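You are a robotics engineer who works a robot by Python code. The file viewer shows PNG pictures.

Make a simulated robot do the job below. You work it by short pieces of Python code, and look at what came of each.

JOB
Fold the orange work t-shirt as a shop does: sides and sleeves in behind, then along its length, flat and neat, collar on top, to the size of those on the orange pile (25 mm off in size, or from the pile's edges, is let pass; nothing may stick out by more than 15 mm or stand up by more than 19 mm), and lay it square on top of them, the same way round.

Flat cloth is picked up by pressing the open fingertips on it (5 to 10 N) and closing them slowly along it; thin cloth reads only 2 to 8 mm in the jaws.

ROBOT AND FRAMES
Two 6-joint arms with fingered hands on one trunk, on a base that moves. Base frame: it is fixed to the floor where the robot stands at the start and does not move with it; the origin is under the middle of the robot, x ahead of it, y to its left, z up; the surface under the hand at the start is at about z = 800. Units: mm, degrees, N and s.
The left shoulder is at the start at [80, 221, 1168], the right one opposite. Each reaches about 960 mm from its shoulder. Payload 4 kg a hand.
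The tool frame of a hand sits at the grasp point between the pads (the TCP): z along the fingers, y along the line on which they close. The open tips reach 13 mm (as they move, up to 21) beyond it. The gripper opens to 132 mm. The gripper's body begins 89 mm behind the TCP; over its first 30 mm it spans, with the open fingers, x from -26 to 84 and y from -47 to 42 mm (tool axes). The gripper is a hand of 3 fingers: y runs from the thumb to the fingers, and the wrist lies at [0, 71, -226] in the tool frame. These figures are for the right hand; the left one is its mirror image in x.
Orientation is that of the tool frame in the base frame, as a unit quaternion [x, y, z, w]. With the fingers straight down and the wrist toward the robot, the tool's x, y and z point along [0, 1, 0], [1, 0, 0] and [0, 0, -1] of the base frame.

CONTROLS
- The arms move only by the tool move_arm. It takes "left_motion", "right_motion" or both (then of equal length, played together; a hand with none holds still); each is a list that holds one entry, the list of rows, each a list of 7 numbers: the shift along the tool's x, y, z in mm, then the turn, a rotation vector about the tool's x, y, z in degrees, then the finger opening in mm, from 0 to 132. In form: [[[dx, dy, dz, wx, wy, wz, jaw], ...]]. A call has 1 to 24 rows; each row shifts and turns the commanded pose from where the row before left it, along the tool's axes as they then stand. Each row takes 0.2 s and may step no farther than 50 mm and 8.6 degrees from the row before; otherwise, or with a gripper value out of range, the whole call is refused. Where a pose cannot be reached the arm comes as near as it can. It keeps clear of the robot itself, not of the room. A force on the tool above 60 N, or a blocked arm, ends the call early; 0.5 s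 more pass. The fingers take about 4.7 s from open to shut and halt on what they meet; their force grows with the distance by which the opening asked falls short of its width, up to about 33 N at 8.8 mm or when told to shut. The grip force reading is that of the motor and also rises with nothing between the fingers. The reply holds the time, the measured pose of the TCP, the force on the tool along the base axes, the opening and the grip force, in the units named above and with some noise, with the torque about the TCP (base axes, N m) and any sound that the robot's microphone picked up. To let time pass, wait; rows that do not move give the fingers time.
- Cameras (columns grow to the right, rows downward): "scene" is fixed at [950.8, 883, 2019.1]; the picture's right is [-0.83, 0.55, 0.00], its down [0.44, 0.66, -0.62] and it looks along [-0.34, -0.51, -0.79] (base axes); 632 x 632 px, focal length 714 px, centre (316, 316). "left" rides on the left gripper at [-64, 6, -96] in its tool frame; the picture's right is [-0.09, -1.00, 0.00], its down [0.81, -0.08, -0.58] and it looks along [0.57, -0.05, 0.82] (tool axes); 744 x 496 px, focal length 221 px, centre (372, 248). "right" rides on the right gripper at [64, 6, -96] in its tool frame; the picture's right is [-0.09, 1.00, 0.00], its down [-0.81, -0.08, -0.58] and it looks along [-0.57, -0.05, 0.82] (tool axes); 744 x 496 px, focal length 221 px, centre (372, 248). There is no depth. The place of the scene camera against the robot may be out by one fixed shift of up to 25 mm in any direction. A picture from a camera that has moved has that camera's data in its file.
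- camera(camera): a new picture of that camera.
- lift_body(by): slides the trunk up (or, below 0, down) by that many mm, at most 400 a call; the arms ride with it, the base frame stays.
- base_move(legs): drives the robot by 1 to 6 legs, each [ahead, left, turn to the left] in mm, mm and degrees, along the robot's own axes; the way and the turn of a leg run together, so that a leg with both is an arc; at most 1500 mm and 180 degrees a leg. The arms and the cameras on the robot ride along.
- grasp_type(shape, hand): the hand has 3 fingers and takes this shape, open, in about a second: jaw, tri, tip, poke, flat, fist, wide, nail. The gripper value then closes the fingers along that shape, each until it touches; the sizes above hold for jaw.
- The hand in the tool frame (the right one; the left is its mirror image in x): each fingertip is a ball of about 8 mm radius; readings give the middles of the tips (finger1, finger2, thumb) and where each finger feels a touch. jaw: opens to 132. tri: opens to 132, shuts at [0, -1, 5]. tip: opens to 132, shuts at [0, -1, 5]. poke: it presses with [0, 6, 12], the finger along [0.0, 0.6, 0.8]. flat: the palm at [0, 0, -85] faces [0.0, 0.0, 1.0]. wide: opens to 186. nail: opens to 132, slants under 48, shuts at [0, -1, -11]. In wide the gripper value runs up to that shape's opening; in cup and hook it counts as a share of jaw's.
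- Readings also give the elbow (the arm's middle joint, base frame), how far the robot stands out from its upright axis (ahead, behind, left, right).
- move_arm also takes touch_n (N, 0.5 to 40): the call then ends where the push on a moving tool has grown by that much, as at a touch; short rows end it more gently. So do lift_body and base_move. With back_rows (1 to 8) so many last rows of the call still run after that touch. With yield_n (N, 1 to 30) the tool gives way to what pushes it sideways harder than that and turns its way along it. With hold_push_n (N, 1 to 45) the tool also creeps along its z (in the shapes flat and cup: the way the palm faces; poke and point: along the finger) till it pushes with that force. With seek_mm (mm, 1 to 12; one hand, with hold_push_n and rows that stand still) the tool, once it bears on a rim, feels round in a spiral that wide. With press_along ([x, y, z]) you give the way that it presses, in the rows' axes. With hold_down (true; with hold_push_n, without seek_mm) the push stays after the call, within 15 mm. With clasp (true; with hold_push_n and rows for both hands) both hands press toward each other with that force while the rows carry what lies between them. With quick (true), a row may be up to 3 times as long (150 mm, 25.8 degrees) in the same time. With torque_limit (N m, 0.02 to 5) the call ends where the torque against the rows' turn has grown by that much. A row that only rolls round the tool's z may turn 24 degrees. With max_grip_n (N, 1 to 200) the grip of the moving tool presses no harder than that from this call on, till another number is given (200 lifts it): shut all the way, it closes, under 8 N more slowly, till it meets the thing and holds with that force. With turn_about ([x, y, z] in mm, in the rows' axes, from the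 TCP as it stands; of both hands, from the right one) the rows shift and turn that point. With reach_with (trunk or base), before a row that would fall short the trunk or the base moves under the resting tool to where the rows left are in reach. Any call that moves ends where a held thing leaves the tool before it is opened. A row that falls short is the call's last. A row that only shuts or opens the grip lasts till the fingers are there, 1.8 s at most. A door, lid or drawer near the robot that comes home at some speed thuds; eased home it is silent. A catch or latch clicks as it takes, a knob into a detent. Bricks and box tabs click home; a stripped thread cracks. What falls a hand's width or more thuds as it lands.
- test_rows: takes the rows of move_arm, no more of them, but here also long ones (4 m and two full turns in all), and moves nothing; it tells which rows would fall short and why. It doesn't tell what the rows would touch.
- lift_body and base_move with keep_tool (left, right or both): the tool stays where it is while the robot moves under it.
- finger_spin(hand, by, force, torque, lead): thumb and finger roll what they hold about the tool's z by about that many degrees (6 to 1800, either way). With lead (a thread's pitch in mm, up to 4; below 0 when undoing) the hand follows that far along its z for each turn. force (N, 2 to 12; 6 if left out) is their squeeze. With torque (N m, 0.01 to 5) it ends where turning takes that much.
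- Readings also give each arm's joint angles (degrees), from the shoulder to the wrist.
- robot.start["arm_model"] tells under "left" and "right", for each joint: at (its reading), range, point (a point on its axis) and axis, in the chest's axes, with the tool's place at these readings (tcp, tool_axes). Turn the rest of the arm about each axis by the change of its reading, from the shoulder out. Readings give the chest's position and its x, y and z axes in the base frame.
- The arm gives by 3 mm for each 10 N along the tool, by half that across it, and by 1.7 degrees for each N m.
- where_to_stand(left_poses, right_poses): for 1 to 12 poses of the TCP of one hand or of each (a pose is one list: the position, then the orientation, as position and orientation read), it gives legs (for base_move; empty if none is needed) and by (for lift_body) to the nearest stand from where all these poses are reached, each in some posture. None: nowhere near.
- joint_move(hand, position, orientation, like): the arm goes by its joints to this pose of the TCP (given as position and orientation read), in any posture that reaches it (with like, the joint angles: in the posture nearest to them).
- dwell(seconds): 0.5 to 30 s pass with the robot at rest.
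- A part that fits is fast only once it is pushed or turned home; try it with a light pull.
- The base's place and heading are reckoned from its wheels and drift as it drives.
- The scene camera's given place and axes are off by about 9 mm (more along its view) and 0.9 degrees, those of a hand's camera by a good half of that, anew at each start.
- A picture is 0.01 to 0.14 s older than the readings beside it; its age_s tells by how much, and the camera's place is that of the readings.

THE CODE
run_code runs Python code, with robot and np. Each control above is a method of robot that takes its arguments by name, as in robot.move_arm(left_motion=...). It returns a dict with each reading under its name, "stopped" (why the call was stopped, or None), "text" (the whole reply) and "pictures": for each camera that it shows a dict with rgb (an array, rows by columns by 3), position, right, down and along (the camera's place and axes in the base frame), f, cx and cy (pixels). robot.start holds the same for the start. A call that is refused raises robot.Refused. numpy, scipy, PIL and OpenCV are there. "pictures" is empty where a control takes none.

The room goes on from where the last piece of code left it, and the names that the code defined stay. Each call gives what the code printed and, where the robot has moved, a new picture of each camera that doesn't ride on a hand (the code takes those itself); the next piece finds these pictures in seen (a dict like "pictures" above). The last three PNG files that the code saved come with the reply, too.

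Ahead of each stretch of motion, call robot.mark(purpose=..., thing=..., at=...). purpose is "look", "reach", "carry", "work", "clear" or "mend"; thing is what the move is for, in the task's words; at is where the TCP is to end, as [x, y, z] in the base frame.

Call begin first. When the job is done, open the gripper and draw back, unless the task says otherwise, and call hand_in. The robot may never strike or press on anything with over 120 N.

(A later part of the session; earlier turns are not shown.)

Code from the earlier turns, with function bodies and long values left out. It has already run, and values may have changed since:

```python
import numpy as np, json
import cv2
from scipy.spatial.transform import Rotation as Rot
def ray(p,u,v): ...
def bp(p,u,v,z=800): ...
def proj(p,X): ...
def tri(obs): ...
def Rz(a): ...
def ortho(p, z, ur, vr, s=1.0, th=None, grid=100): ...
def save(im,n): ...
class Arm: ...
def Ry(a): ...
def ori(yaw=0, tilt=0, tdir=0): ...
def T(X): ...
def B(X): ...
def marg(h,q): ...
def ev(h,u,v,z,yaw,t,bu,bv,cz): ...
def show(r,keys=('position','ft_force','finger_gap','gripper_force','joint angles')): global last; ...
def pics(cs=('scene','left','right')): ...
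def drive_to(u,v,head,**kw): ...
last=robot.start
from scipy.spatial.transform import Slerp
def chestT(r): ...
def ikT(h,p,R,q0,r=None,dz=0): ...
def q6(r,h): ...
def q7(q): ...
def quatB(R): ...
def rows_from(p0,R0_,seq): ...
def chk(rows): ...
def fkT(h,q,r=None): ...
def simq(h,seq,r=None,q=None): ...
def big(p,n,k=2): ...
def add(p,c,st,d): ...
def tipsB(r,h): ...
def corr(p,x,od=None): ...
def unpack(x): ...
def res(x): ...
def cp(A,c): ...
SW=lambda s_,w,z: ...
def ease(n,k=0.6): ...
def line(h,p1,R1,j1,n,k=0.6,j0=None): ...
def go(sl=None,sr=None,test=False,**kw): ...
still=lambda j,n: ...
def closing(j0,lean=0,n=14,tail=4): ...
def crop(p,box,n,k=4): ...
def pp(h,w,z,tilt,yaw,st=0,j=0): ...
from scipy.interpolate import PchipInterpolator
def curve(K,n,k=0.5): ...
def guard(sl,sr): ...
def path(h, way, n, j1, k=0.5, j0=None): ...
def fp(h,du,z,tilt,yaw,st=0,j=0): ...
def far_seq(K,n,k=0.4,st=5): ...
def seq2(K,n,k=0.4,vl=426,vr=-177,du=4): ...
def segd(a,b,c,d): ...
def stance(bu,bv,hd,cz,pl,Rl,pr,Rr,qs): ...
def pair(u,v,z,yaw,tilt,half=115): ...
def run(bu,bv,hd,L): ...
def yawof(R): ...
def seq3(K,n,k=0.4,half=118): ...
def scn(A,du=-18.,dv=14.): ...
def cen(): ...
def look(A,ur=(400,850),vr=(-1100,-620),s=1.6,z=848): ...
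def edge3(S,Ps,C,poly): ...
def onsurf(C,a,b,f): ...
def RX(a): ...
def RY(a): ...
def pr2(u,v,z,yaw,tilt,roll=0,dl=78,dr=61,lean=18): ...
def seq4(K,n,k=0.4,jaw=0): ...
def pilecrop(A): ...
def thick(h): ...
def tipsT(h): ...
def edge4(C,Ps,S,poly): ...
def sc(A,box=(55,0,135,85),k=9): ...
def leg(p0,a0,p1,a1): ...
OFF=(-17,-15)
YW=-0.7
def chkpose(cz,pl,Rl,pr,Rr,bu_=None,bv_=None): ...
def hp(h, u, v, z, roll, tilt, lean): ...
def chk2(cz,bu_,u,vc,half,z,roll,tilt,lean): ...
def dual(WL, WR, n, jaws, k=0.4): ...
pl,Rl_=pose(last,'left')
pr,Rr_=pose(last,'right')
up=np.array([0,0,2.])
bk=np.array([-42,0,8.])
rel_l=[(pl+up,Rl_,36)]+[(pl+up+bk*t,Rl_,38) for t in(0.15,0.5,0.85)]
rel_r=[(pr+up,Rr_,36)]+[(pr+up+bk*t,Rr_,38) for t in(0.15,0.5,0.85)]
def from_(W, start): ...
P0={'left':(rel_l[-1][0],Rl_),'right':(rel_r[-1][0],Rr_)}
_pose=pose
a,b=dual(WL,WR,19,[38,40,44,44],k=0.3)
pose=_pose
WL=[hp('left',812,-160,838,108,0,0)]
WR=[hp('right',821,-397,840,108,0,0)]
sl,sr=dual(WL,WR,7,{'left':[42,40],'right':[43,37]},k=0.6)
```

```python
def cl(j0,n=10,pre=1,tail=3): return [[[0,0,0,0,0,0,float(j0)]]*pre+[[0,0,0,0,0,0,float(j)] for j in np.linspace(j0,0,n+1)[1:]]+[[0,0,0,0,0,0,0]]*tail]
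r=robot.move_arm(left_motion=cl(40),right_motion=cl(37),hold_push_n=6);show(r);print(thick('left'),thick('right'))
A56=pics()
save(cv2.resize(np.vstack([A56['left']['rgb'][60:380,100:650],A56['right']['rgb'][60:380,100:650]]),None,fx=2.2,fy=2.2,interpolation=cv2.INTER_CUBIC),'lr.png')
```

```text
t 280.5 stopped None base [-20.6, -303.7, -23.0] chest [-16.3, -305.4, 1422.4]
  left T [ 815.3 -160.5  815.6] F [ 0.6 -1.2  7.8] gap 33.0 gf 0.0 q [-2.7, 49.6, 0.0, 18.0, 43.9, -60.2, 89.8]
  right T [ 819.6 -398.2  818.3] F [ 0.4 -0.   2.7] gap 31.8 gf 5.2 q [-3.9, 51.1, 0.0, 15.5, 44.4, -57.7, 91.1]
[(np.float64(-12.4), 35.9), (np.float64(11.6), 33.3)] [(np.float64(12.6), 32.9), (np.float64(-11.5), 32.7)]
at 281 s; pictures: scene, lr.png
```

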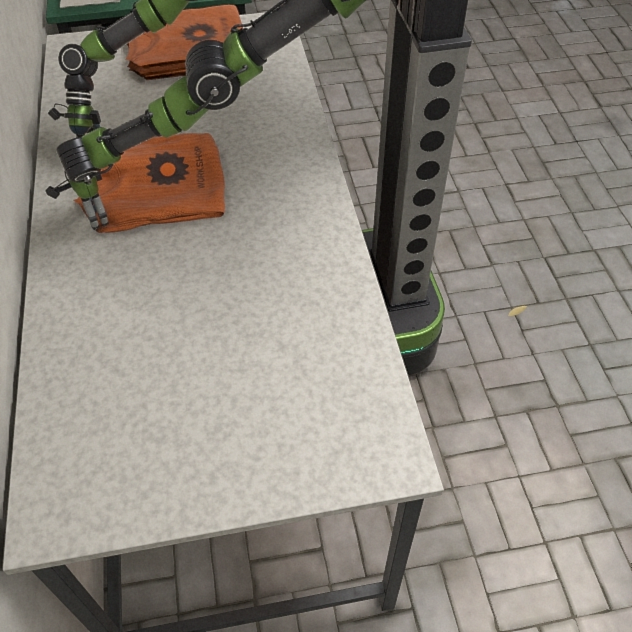

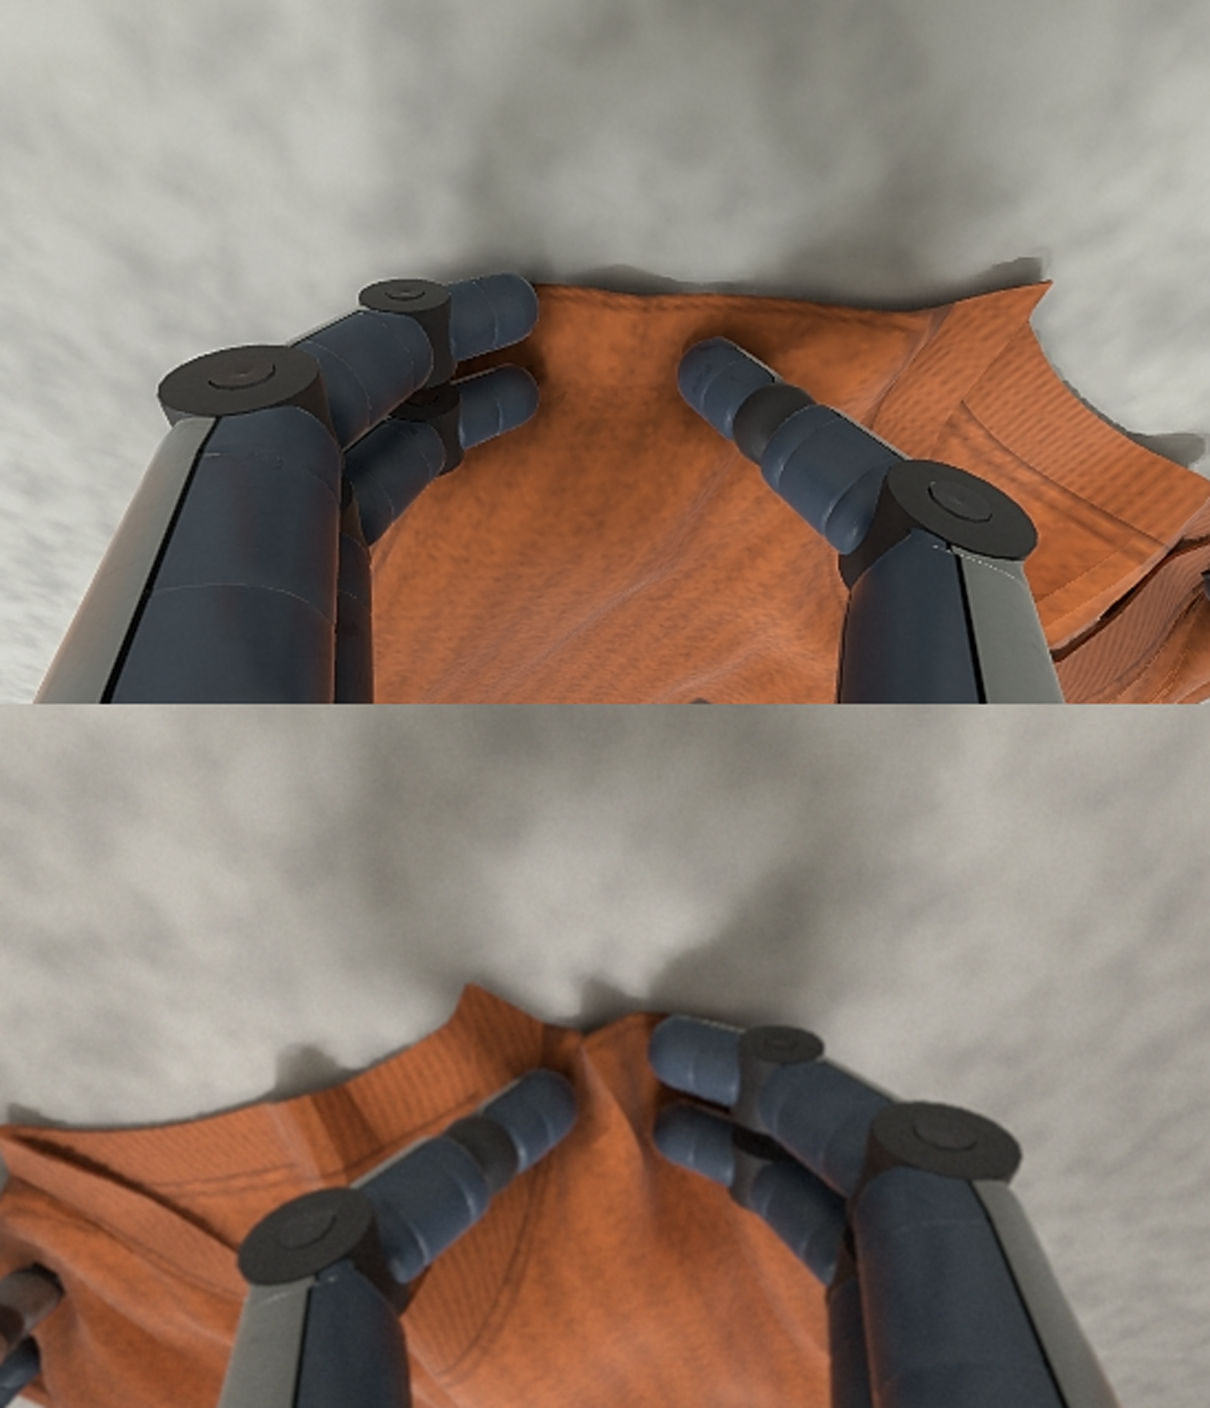

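```python
print(r['text'])
r=robot.move_arm(left_motion=still(0,8),right_motion=still(0,8),hold_push_n=6);show(r);print(thick('left'),thick('right'))
A57=pics()
def zz(A): save(cv2.resize(np.vstack([A['left']['rgb'][60:380,100:650],A['right']['rgb'][60:380,100:650]]),None,fx=2.2,fy=2.2,interpolation=cv2.INTER_CUBIC),'lr.png')
zz(A57)
```

```text
time: 280.5
left_position: [687.8, -466.3, 815.6]
left_orientation: [0.049, 0.999, 0.002, 0.0]
left_ft_force: [0.1, -1.4, 7.8]
left_mean force: [0.15, 0.07, 6.18]
left_wrist_torque: [0.18, 0.18, 0.05]
left_finger_gap: 33.0
left_gripper_force: 0.0
left_shape: jaw
left_fingertips: [[-12.4, 24.8, 5.0], [11.6, 22.3, 4.0], [-0.2, -25.6, 3.7]]
left_joint angles: [-2.7, 49.6, 0.0, 18.0, 43.9, -60.2, 89.8]
left_elbow: [420.0, -265.0, 1209.0]
right_position: [598.9, -686.8, 818.3]
right_orientation: [0.934, -0.357, 0.0, 0.001]
right_ft_force: [0.4, -0.2, 2.7]
right_mean force: [-0.01, -0.23, 2.14]
right_wrist_torque: [0.07, 0.06, 0.01]
right_finger_gap: 31.8
right_gripper_force: 5.2
right_shape: jaw
right_fingertips: [[12.6, 23.1, 4.2], [-11.5, 23.4, 5.0], [-0.4, -24.0, 4.0]]
right_joint angles: [-3.9, 51.1, 0.0, 15.5, 44.4, -57.7, 91.1]
right_elbow: [266.9, -641.0, 1217.0]
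right hand out of reach, approached as far as the arm can: row 3 (row 3: the arm is stretched; short by 0.0 mm and 0.0 degrees)
left joints allow a turn about the tool's z of: [0.0, -60.0]
right joints allow a turn about the tool's z of: [50.0, 0.0]
trunk travel left (down, up): [-675.0, 165.0]
robot x, y, heading: [-20.6, -303.7, -23.0]
stands out: [800.0, 290.0, 300.0, 300.0]
chest position: [-16.3, -305.4, 1422.4]
chest axes: [[0.9215, -0.3885, -0.0026], [0.3885, 0.9215, 0.0002], [0.0023, -0.0012, 1.0]]
t 286.5 stopped None base [-20.6, -303.6, -23.0] chest [-16.1, -305.0, 1422.5]
  left T [ 815.1 -160.5  814.8] F [-1.2  0.6  6.1] gap 1.6 gf 33.3 q [-2.7, 50.0, 0.0, 17.1, 44.1, -59.9, 89.3]
  right T [ 818.1 -398.1  815.8] F [0.8 0.2 2.1] gap 11.5 gf 33.4 q [-3.9, 51.3, 0.0, 14.5, 44.7, -57.2, 90.4]
[(np.float64(-12.7), 2.5), (np.float64(11.7), 2.1)] [(np.float64(12.1), 1.1), (np.float64(-11.9), 2.8)]
at 287 s; pictures: scene, lr.png
```

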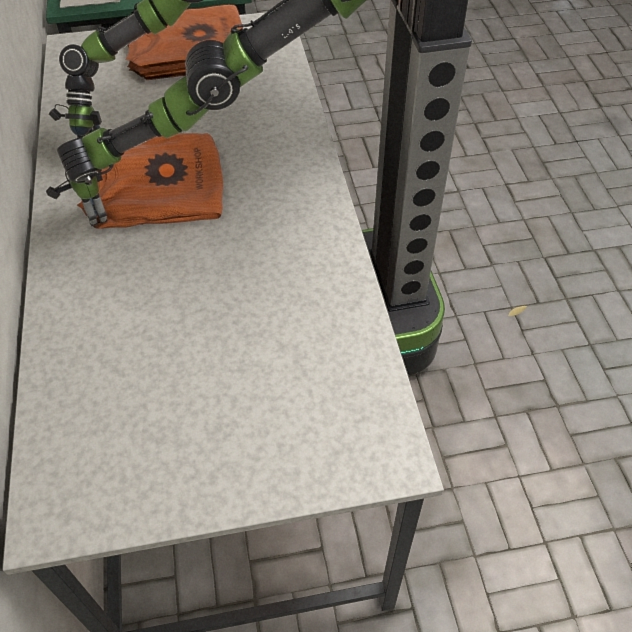

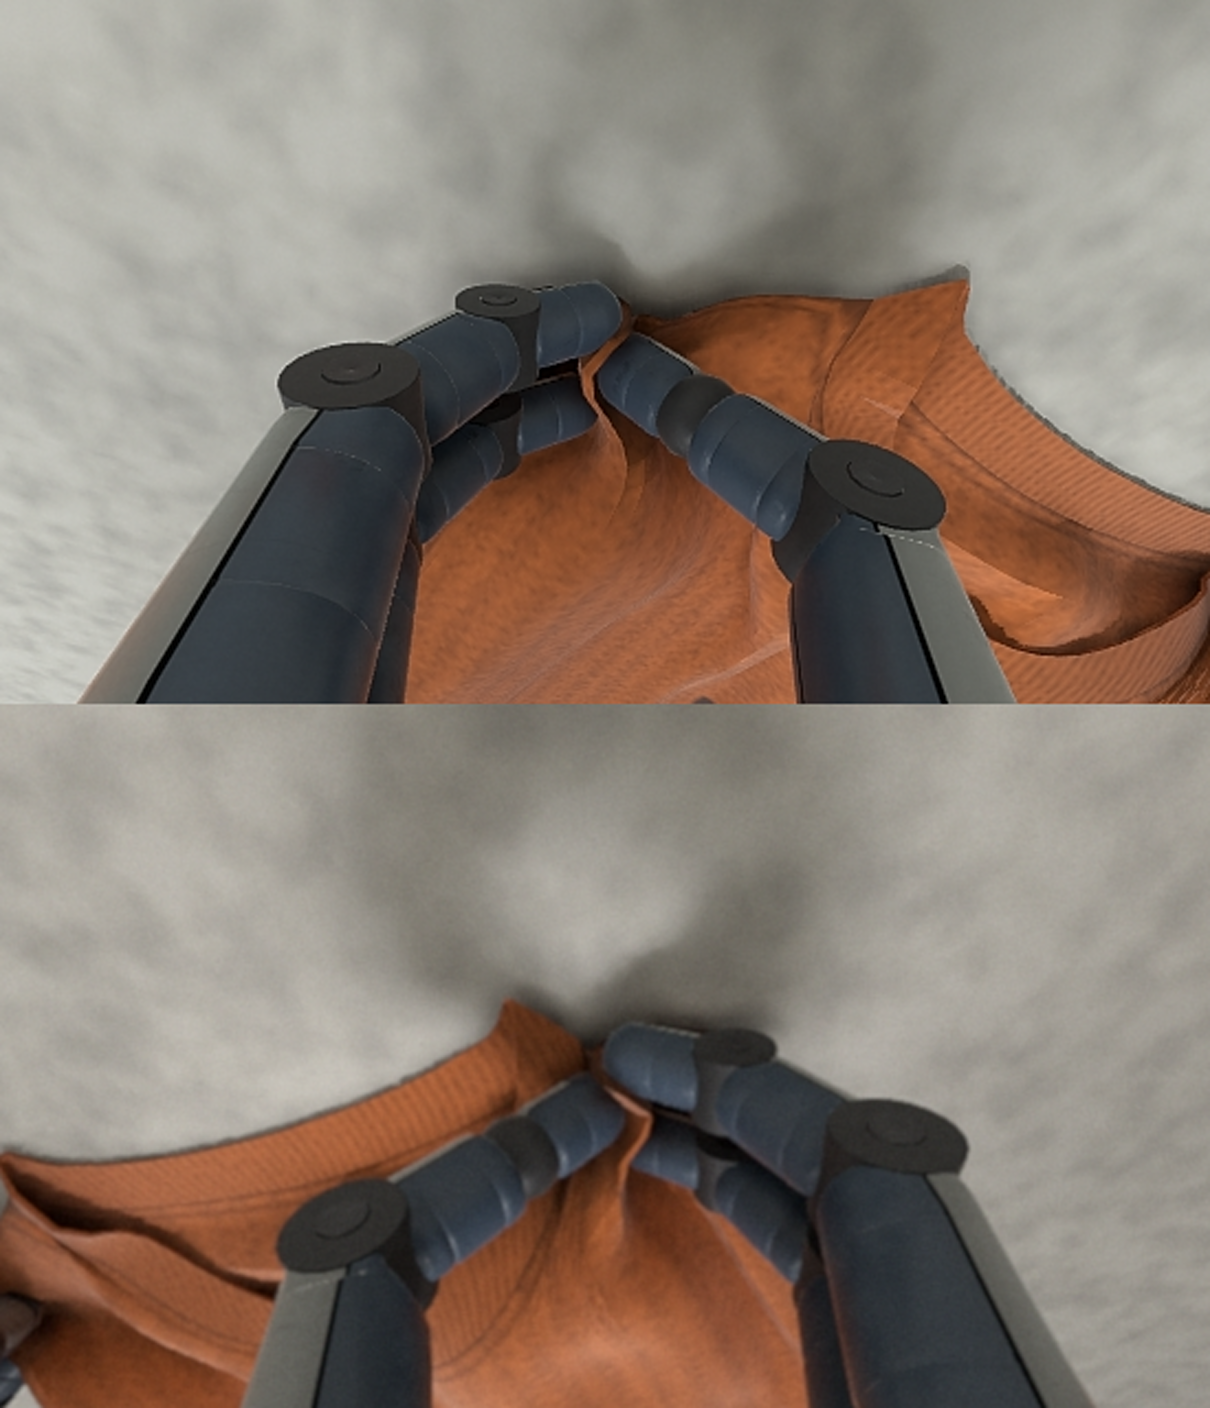

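```python
VC=-279;HS=118
def both(u,z,roll,tilt,lean,half=None,vc=None):
    half=HS if half is None else half;vc=VC if vc is None else vc
    du=half*np.sin(np.radians(-YW))
    return hp('left',u+du,vc+half,z,roll,tilt,lean),hp('right',u-du,vc-half,z,roll,tilt,lean)
W=[both(800,850,98,5,5),both(750,905,65,22,18),both(700,935,35,34,27)]
sl,sr=dual([w[0] for w in W],[w[1] for w in W],14,0,k=0.4)
go(sl,sr,test=True)
if guard(sl,sr):
    robot.mark(purpose='mend',thing='collar half of the orange work t-shirt',at=[float(v) for v in B([230,-279,830])])
    r=go(sl,sr);print(thick('left'),thick('right'))
    A58=pics();crop(A58['scene'],(30,40,330,280),'c.png',5)
    save(np.vstack([A58['left']['rgb'],A58['right']['rgb']]),'lr.png')
```

```text
left (14, np.float64(16.5), np.float64(7.8)) max err 0.0 min margin 1.7 [   5.4   14.4   90.2   45.7 -113.3   21.7    0.     1.7]
right (14, np.float64(17.1), np.float64(7.8)) max err 0.0 min margin 3.8 [   3.4   13.1   92.1   45.8 -111.2   24.8    0.     3.8]
every row is in reach
left fingertips at the last pose, as now bent (base frame): [[587.0, -431.0, 939.0], [589.0, -411.0, 925.0], [575.0, -422.0, 930.0]]
right fingertips at the last pose, as now bent (base frame): [[500.0, -636.0, 942.0], [488.0, -651.0, 926.0], [485.0, -634.0, 934.0]]
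t 290.4 stopped None base [-20.6, -303.6, -23.0] chest [-16.3, -305.0, 1422.5]
  left T [ 697.2 -160.1  933.4] F [-0.9  1.6 -2.7] gap 1.3 gf 33.3 q [5.6, 13.6, 0.0, 91.3, 46.1, -113.7, 22.0]
  right T [ 698.3 -396.8  934.6] F [0.  1.  0.2] gap 11.0 gf 33.3 q [3.6, 12.7, 0.0, 92.6, 46.3, -111.3, 24.8]
[(np.float64(-11.3), 0.1), (np.float64(11.7), 2.1)] [(np.float64(12.1), 1.1), (np.float64(-11.8), 1.8)]
at 291 s; pictures: scene, c.png, lr.png
```

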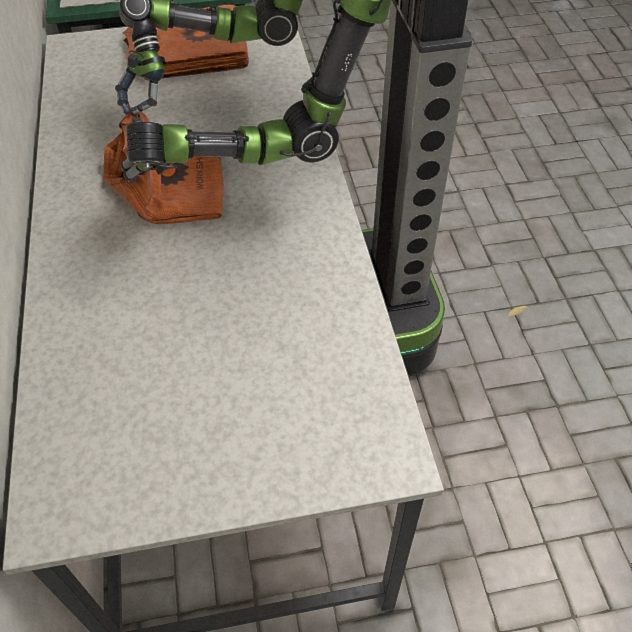

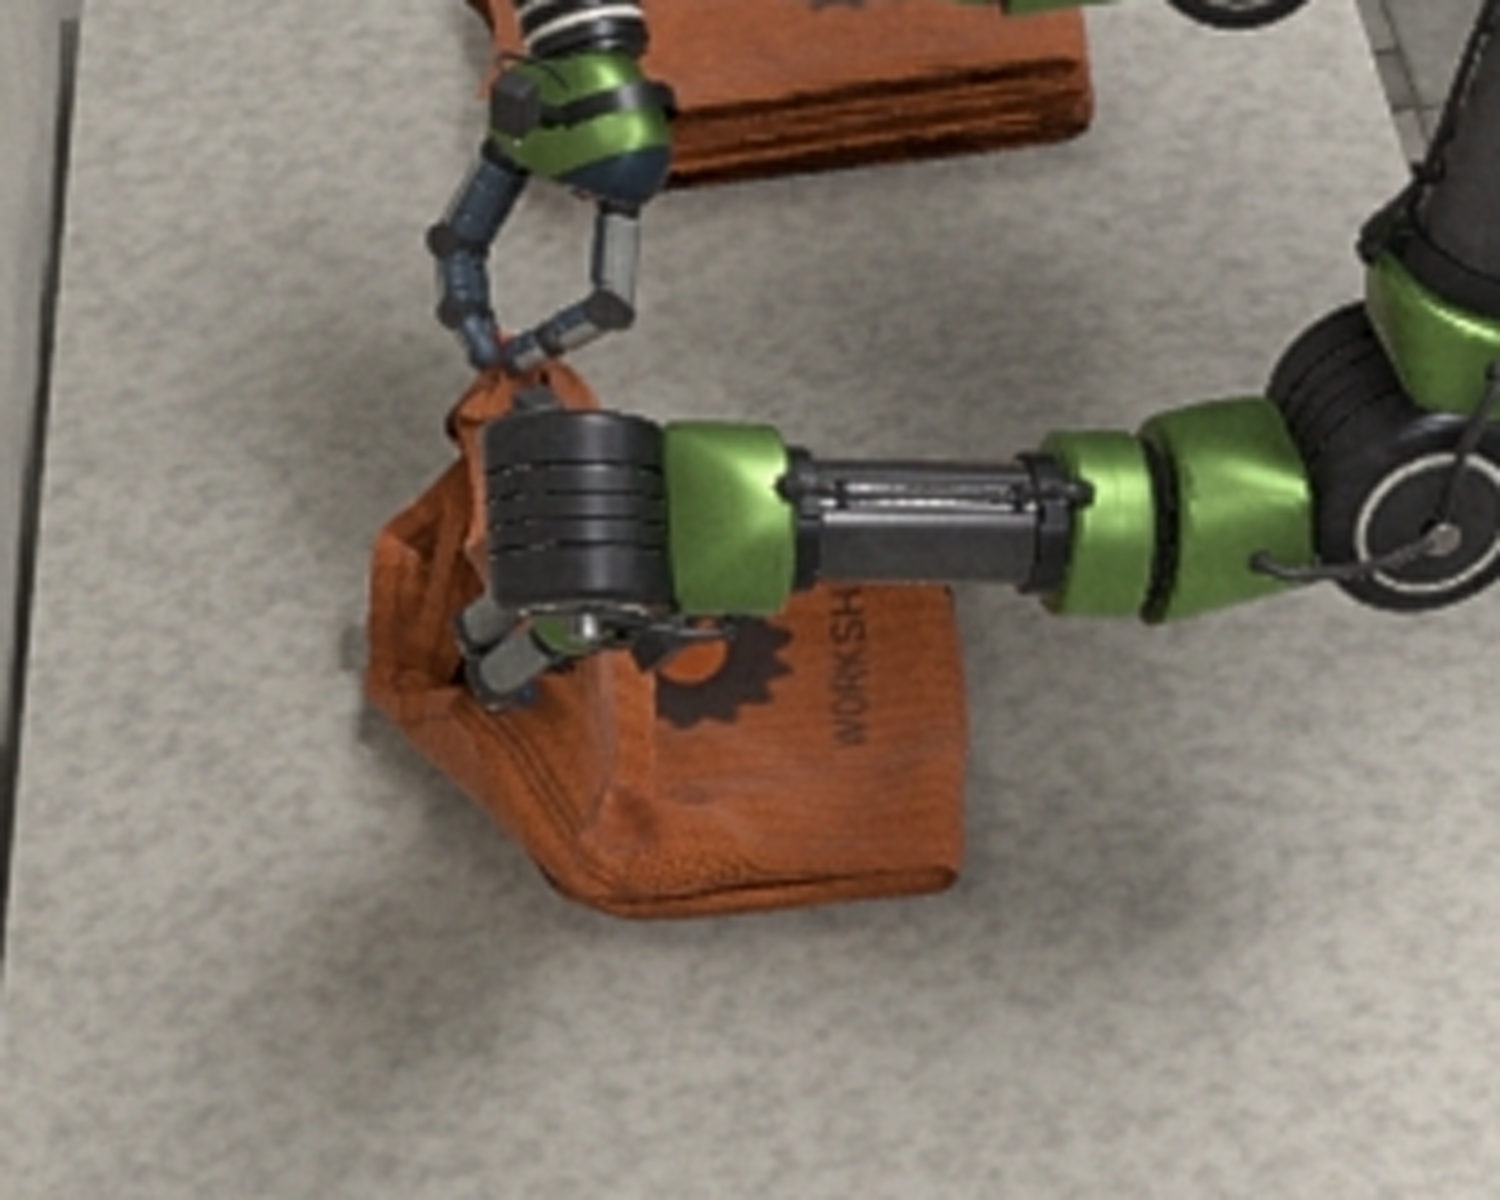

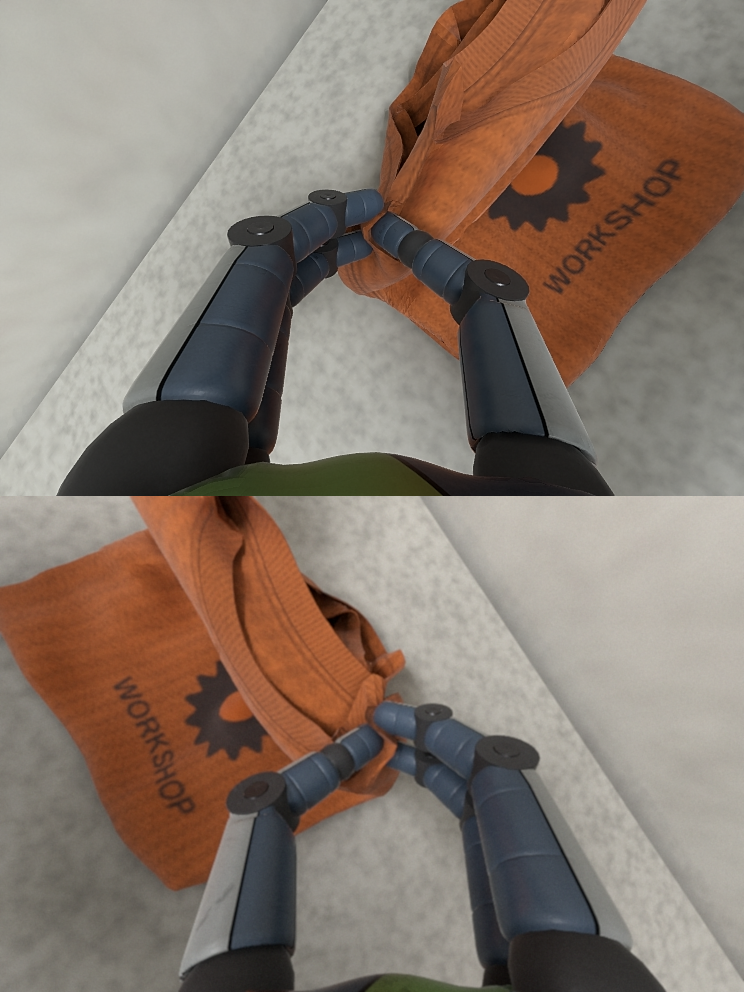

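```python
crop(A58['scene'],(95,100,185,230),'c.png',10)
crop(A58['left'],(310,0,560,310),'l.png',4)
crop(A58['right'],(200,0,450,310),'r.png',4)
```

```text
at 291 s; pictures: c.png, l.png, r.png
```

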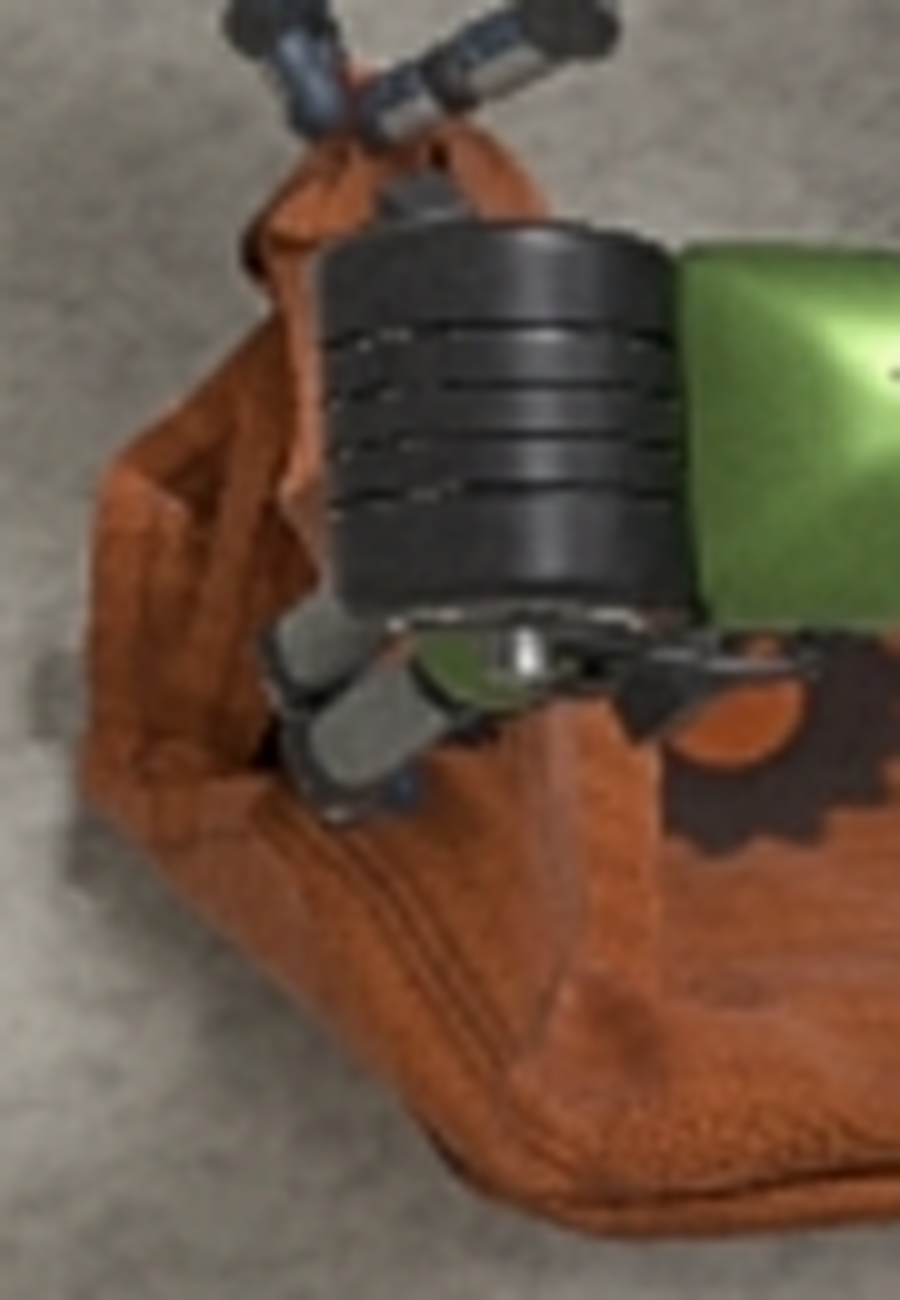

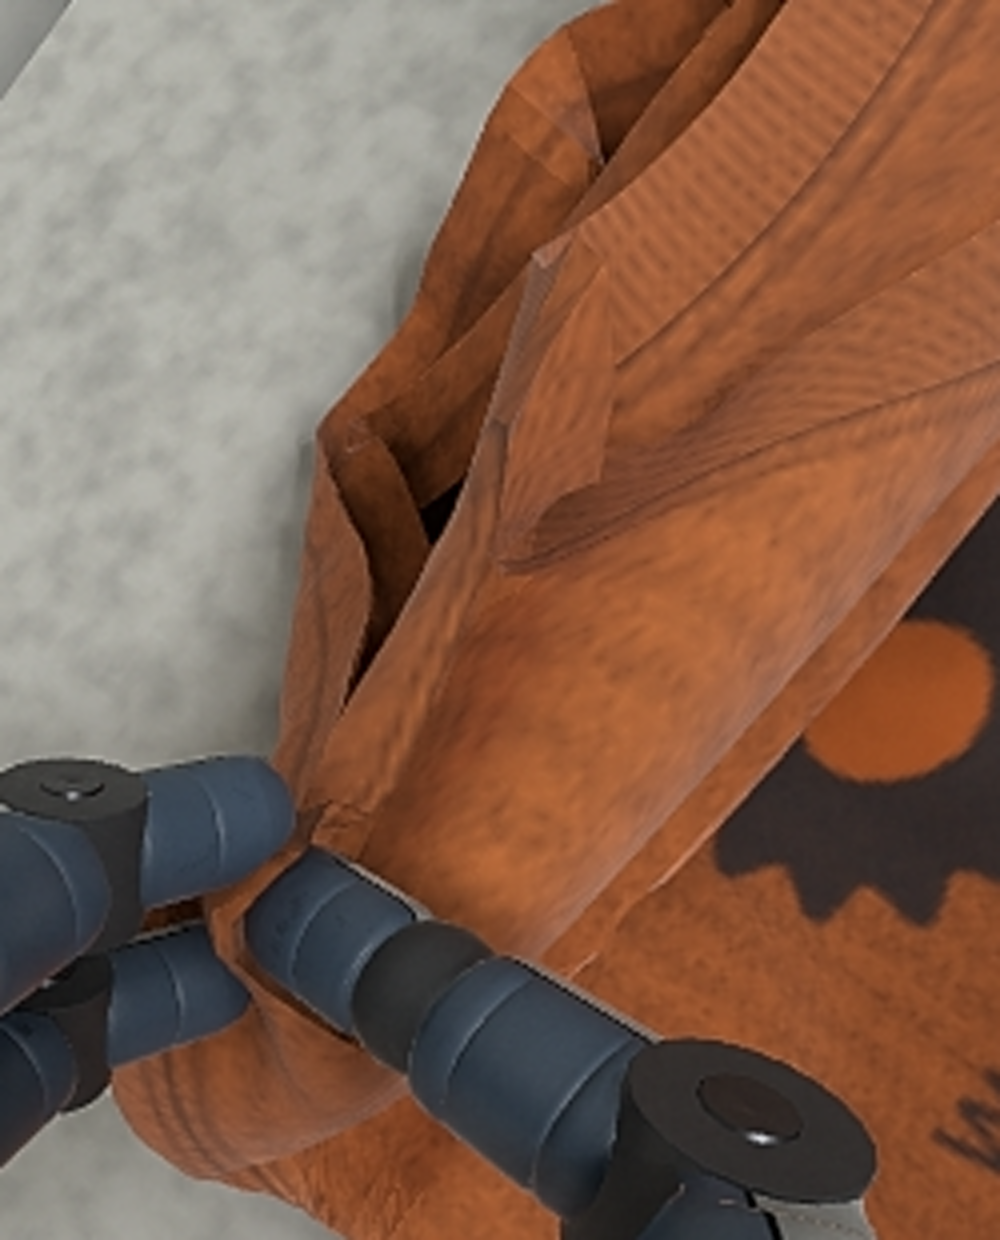

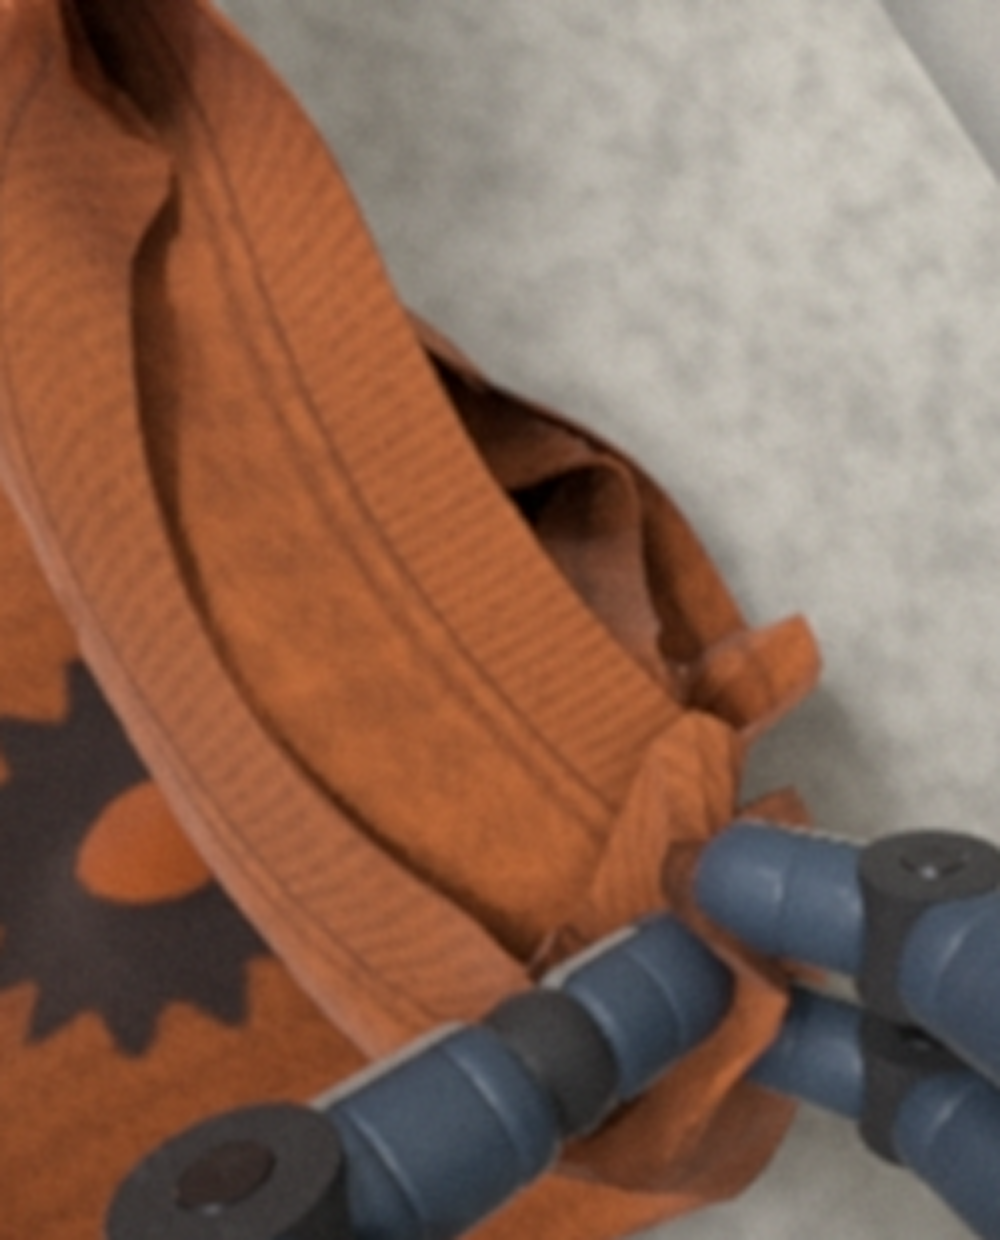

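```python
r=robot.lift_body(by=150);show(r)
A59=pics();crop(A59['scene'],(50,40,290,280),'c.png',6)
save(np.vstack([A59['left']['rgb'],A59['right']['rgb']]),'lr.png')
```

```text
t 297.3 stopped None base [-20.6, -303.6, -23.0] chest [-15.5, -305.3, 1572.0]
  left T [ 697.8 -159.8 1082.8] F [-1.4  1.3 -2.8] gap 1.3 gf 33.2 q [5.6, 13.6, 0.0, 91.3, 46.1, -113.7, 22.0]
  right T [ 699.4 -396.4 1083.7] F [-0.2  0.9 -0.9] gap 10.9 gf 33.2 q [3.6, 12.8, 0.0, 92.5, 46.2, -111.2, 24.8]
at 298 s; pictures: scene, c.png, lr.png
```

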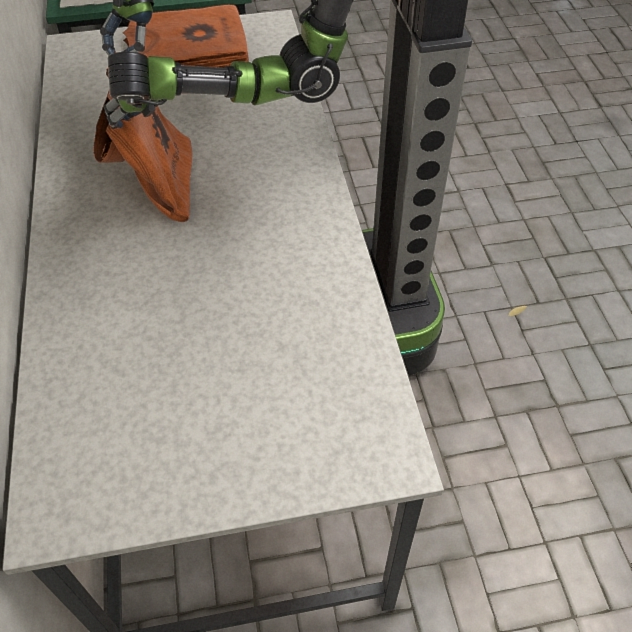

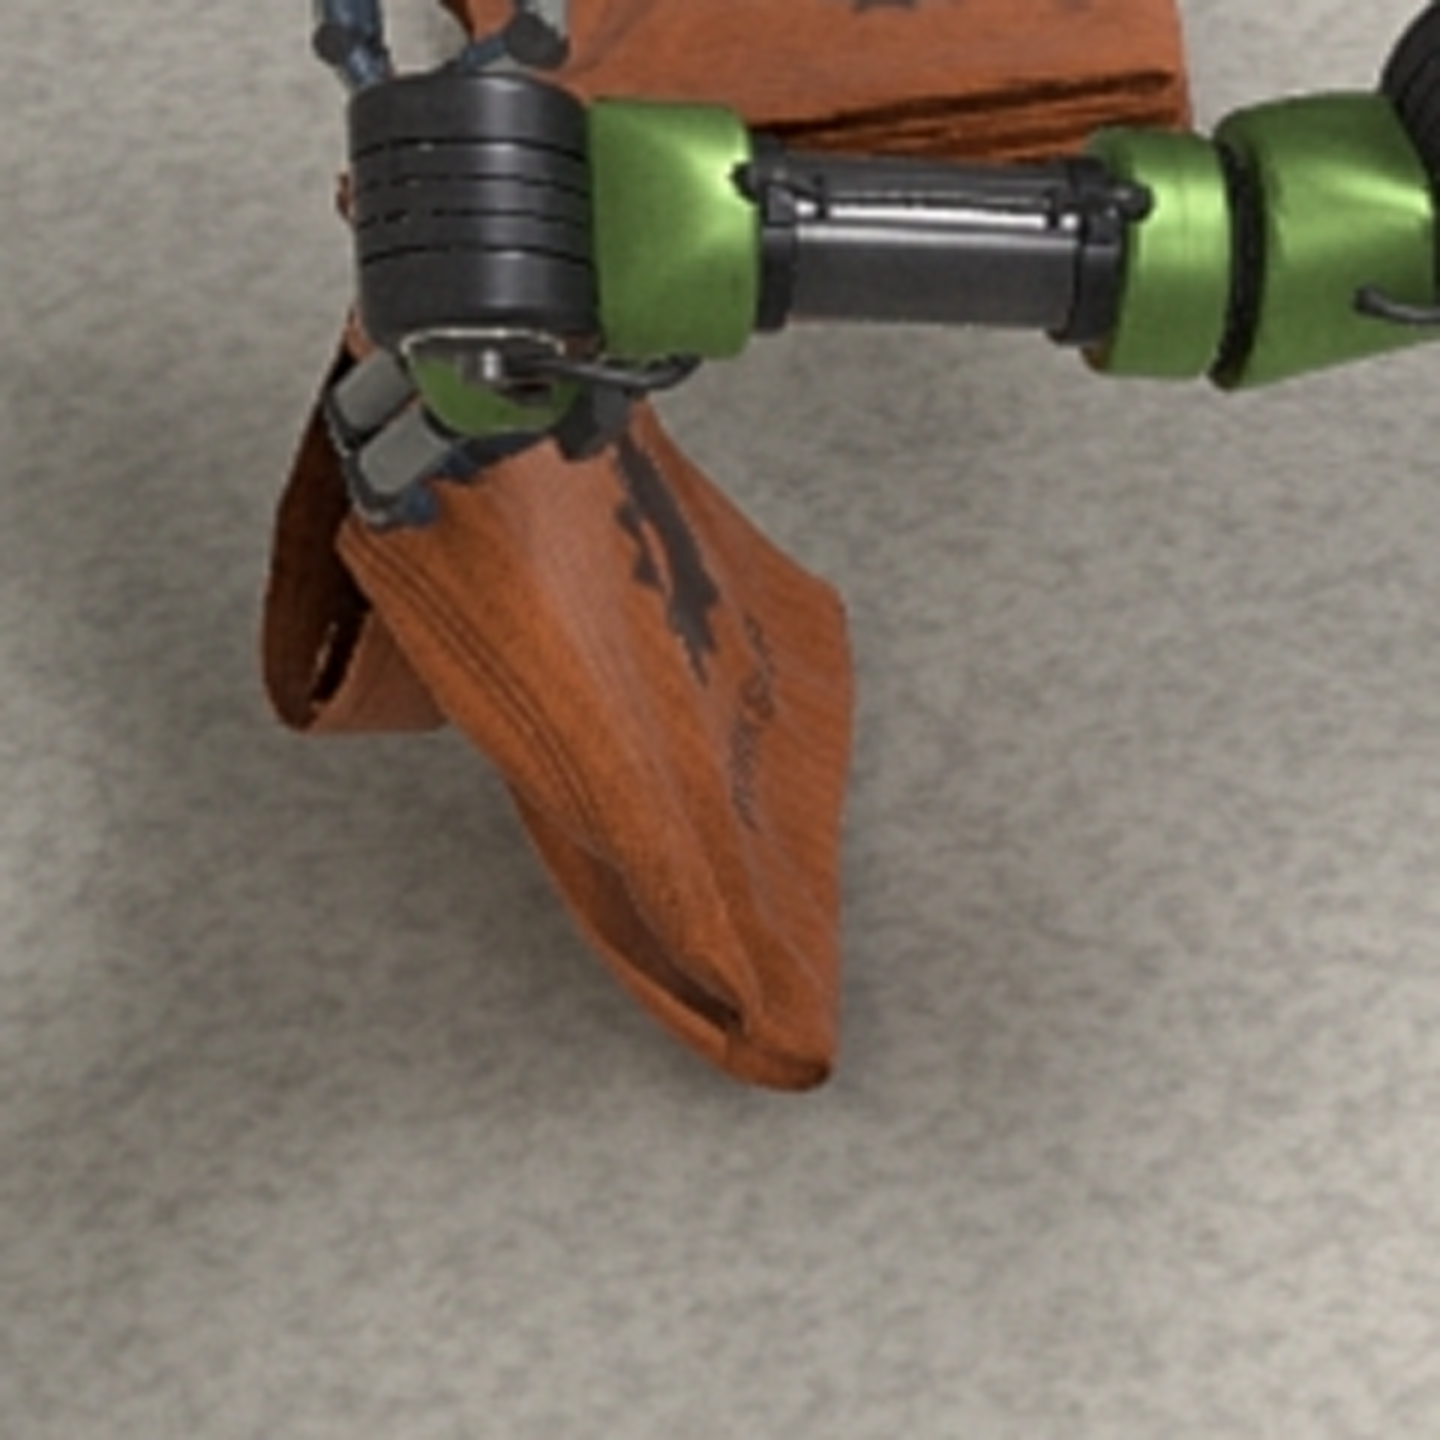

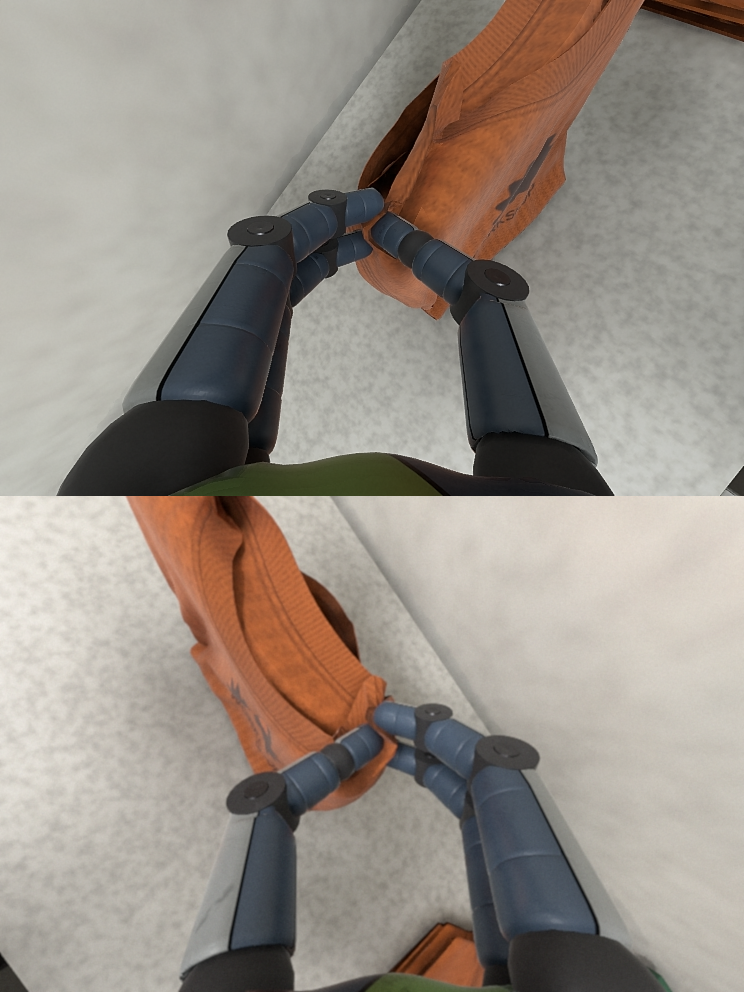

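```python
W=[both(700,1138,15,48,20)]
sl,sr=dual([w[0] for w in W],[w[1] for w in W],6,0,k=0.7)
for a in[(1572,100,700,VC,HS,1138,15,48,20),(1572,-40,560,VC,HS,1122,15,48,20),(1572,-40,400,VC,HS,970,5,40,12),(1572,-40,250,VC,HS,830,0,30,8),(1572,-40,250,VC,HS,830,0,20,8)]: chk2(*a)
go(sl,sr,test=True)
```

```text
(1572, 100, 700, 118, 1138, 15, 48, 20) [(5, [0.0, 9.0, 108.0, 27.0, -110.0, 6.0]), (7, [-2.0, 8.0, 108.0, 26.0, -108.0, 10.0])] 236
(1572, -40, 560, 118, 1122, 15, 48, 20) [(7, [0.0, 8.0, 106.0, 26.0, -108.0, 5.0]), (9, [-2.0, 7.0, 107.0, 25.0, -106.0, 9.0])] 236
(1572, -40, 400, 118, 970, 5, 40, 12) [(22, [-8.0, -16.0, 109.0, 12.0, -93.0, 4.0]), (23, [-12.0, -15.0, 109.0, 12.0, -92.0, 10.0])] 236
(1572, -40, 250, 118, 830, 0, 30, 8) [(39, [-21.0, -26.0, 95.0, 10.0, -76.0, 12.0]), (39, [-27.0, -25.0, 94.0, 11.0, -76.0, 20.0])] 236
(1572, -40, 250, 118, 830, 0, 20, 8) [(26, [-17.0, -21.0, 92.0, 12.0, -89.0, 10.0]), (27, [-22.0, -21.0, 92.0, 13.0, -88.0, 16.0])] 236
left (6, np.float64(12.1), np.float64(6.5)) max err 0.0 min margin 1.6 [   5.2   13.3   92.6   44.2 -113.4   20.4    0.     1.6]
right (6, np.float64(11.9), np.float64(6.5)) max err 0.0 min margin 4.0 [   2.9   12.5   93.9   44.1 -111.    23.5    0.     4. ]
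every row is in reach
left fingertips at the last pose, as now bent (base frame): [[583.0, -435.0, 1144.0], [595.0, -415.0, 1137.0], [579.0, -423.0, 1133.0]]
right fingertips at the last pose, as now bent (base frame): [[496.0, -631.0, 1146.0], [490.0, -652.0, 1136.0], [483.0, -635.0, 1135.0]]
at 302 s; pictures: scene
```

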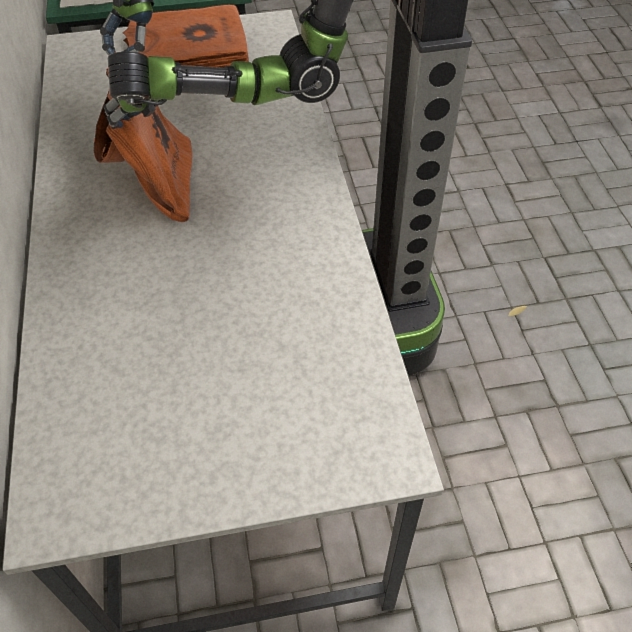

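```python
if guard(sl,sr):
    go(sl,sr)
    r=robot.base_move(legs=[[-135,0,0]]);show(r)
    W=[both(530,1105,13,47,18),both(410,985,5,40,12),both(290,865,0,32,9),both(255,835,0,30,8)]
    sl,sr=dual([w[0] for w in W],[w[1] for w in W],20,0,k=0.4)
    if guard(sl,sr):
        go(sl,sr)
        A60=pics();crop(A60['scene'],(130,70,400,280),'c.png',5.5)
        save(np.vstack([A60['left']['rgb'],A60['right']['rgb']]),'lr.png')
        save(ortho(scn(A60,*OFF),822,(150,700),(-560,20),2,grid=50),'o.png')
```

```text
t 307.4 stopped None base [-20.6, -303.6, -23.0] chest [-16.2, -305.0, 1572.0]
  left T [ 701.3 -162.2 1138.6] F [-0.8 -0.5 -3.4] gap 1.3 gf 33.1 q [-0.4, 7.9, 0.0, 109.2, 26.1, -110.0, 7.0]
  right T [ 699.  -396.5 1138.6] F [ 0.4  2.1 -0.2] gap 10.7 gf 33.0 q [-2.5, 7.4, 0.0, 110.0, 25.7, -109.1, 10.4]
t 309.7 stopped None base [-144.2, -251.2, -23.0] chest [-137.0, -253.6, 1572.0]
  left T [ 570.1 -163.9 1137.7] F [-1.  -1.  -2.7] gap 1.3 gf 33.6 q [-0.4, 8.0, 0.0, 109.2, 26.1, -110.0, 7.1]
  right T [ 566.4 -398.7 1137.4] F [-0.4  1.5  0.2] gap 10.7 gf 32.4 q [-2.5, 7.4, 0.0, 110.0, 25.7, -109.1, 10.4]
t 314.6 stopped None base [-144.2, -251.2, -23.0] chest [-142.3, -251.4, 1572.1]
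  left T [ 255.9 -162.4  836.5] F [ 0.3 -2.8 -0.7] gap 1.1 gf 33.3 q [-22.0, -27.1, 0.0, 96.5, 9.6, -76.5, 13.8]
  right T [ 252.9 -395.7  836.4] F [1.4 3.8 1.8] gap 10.6 gf 33.0 q [-28.0, -26.7, 0.0, 96.2, 10.5, -75.3, 21.0]
at 315 s; pictures: scene, c.png, lr.png, o.png
```

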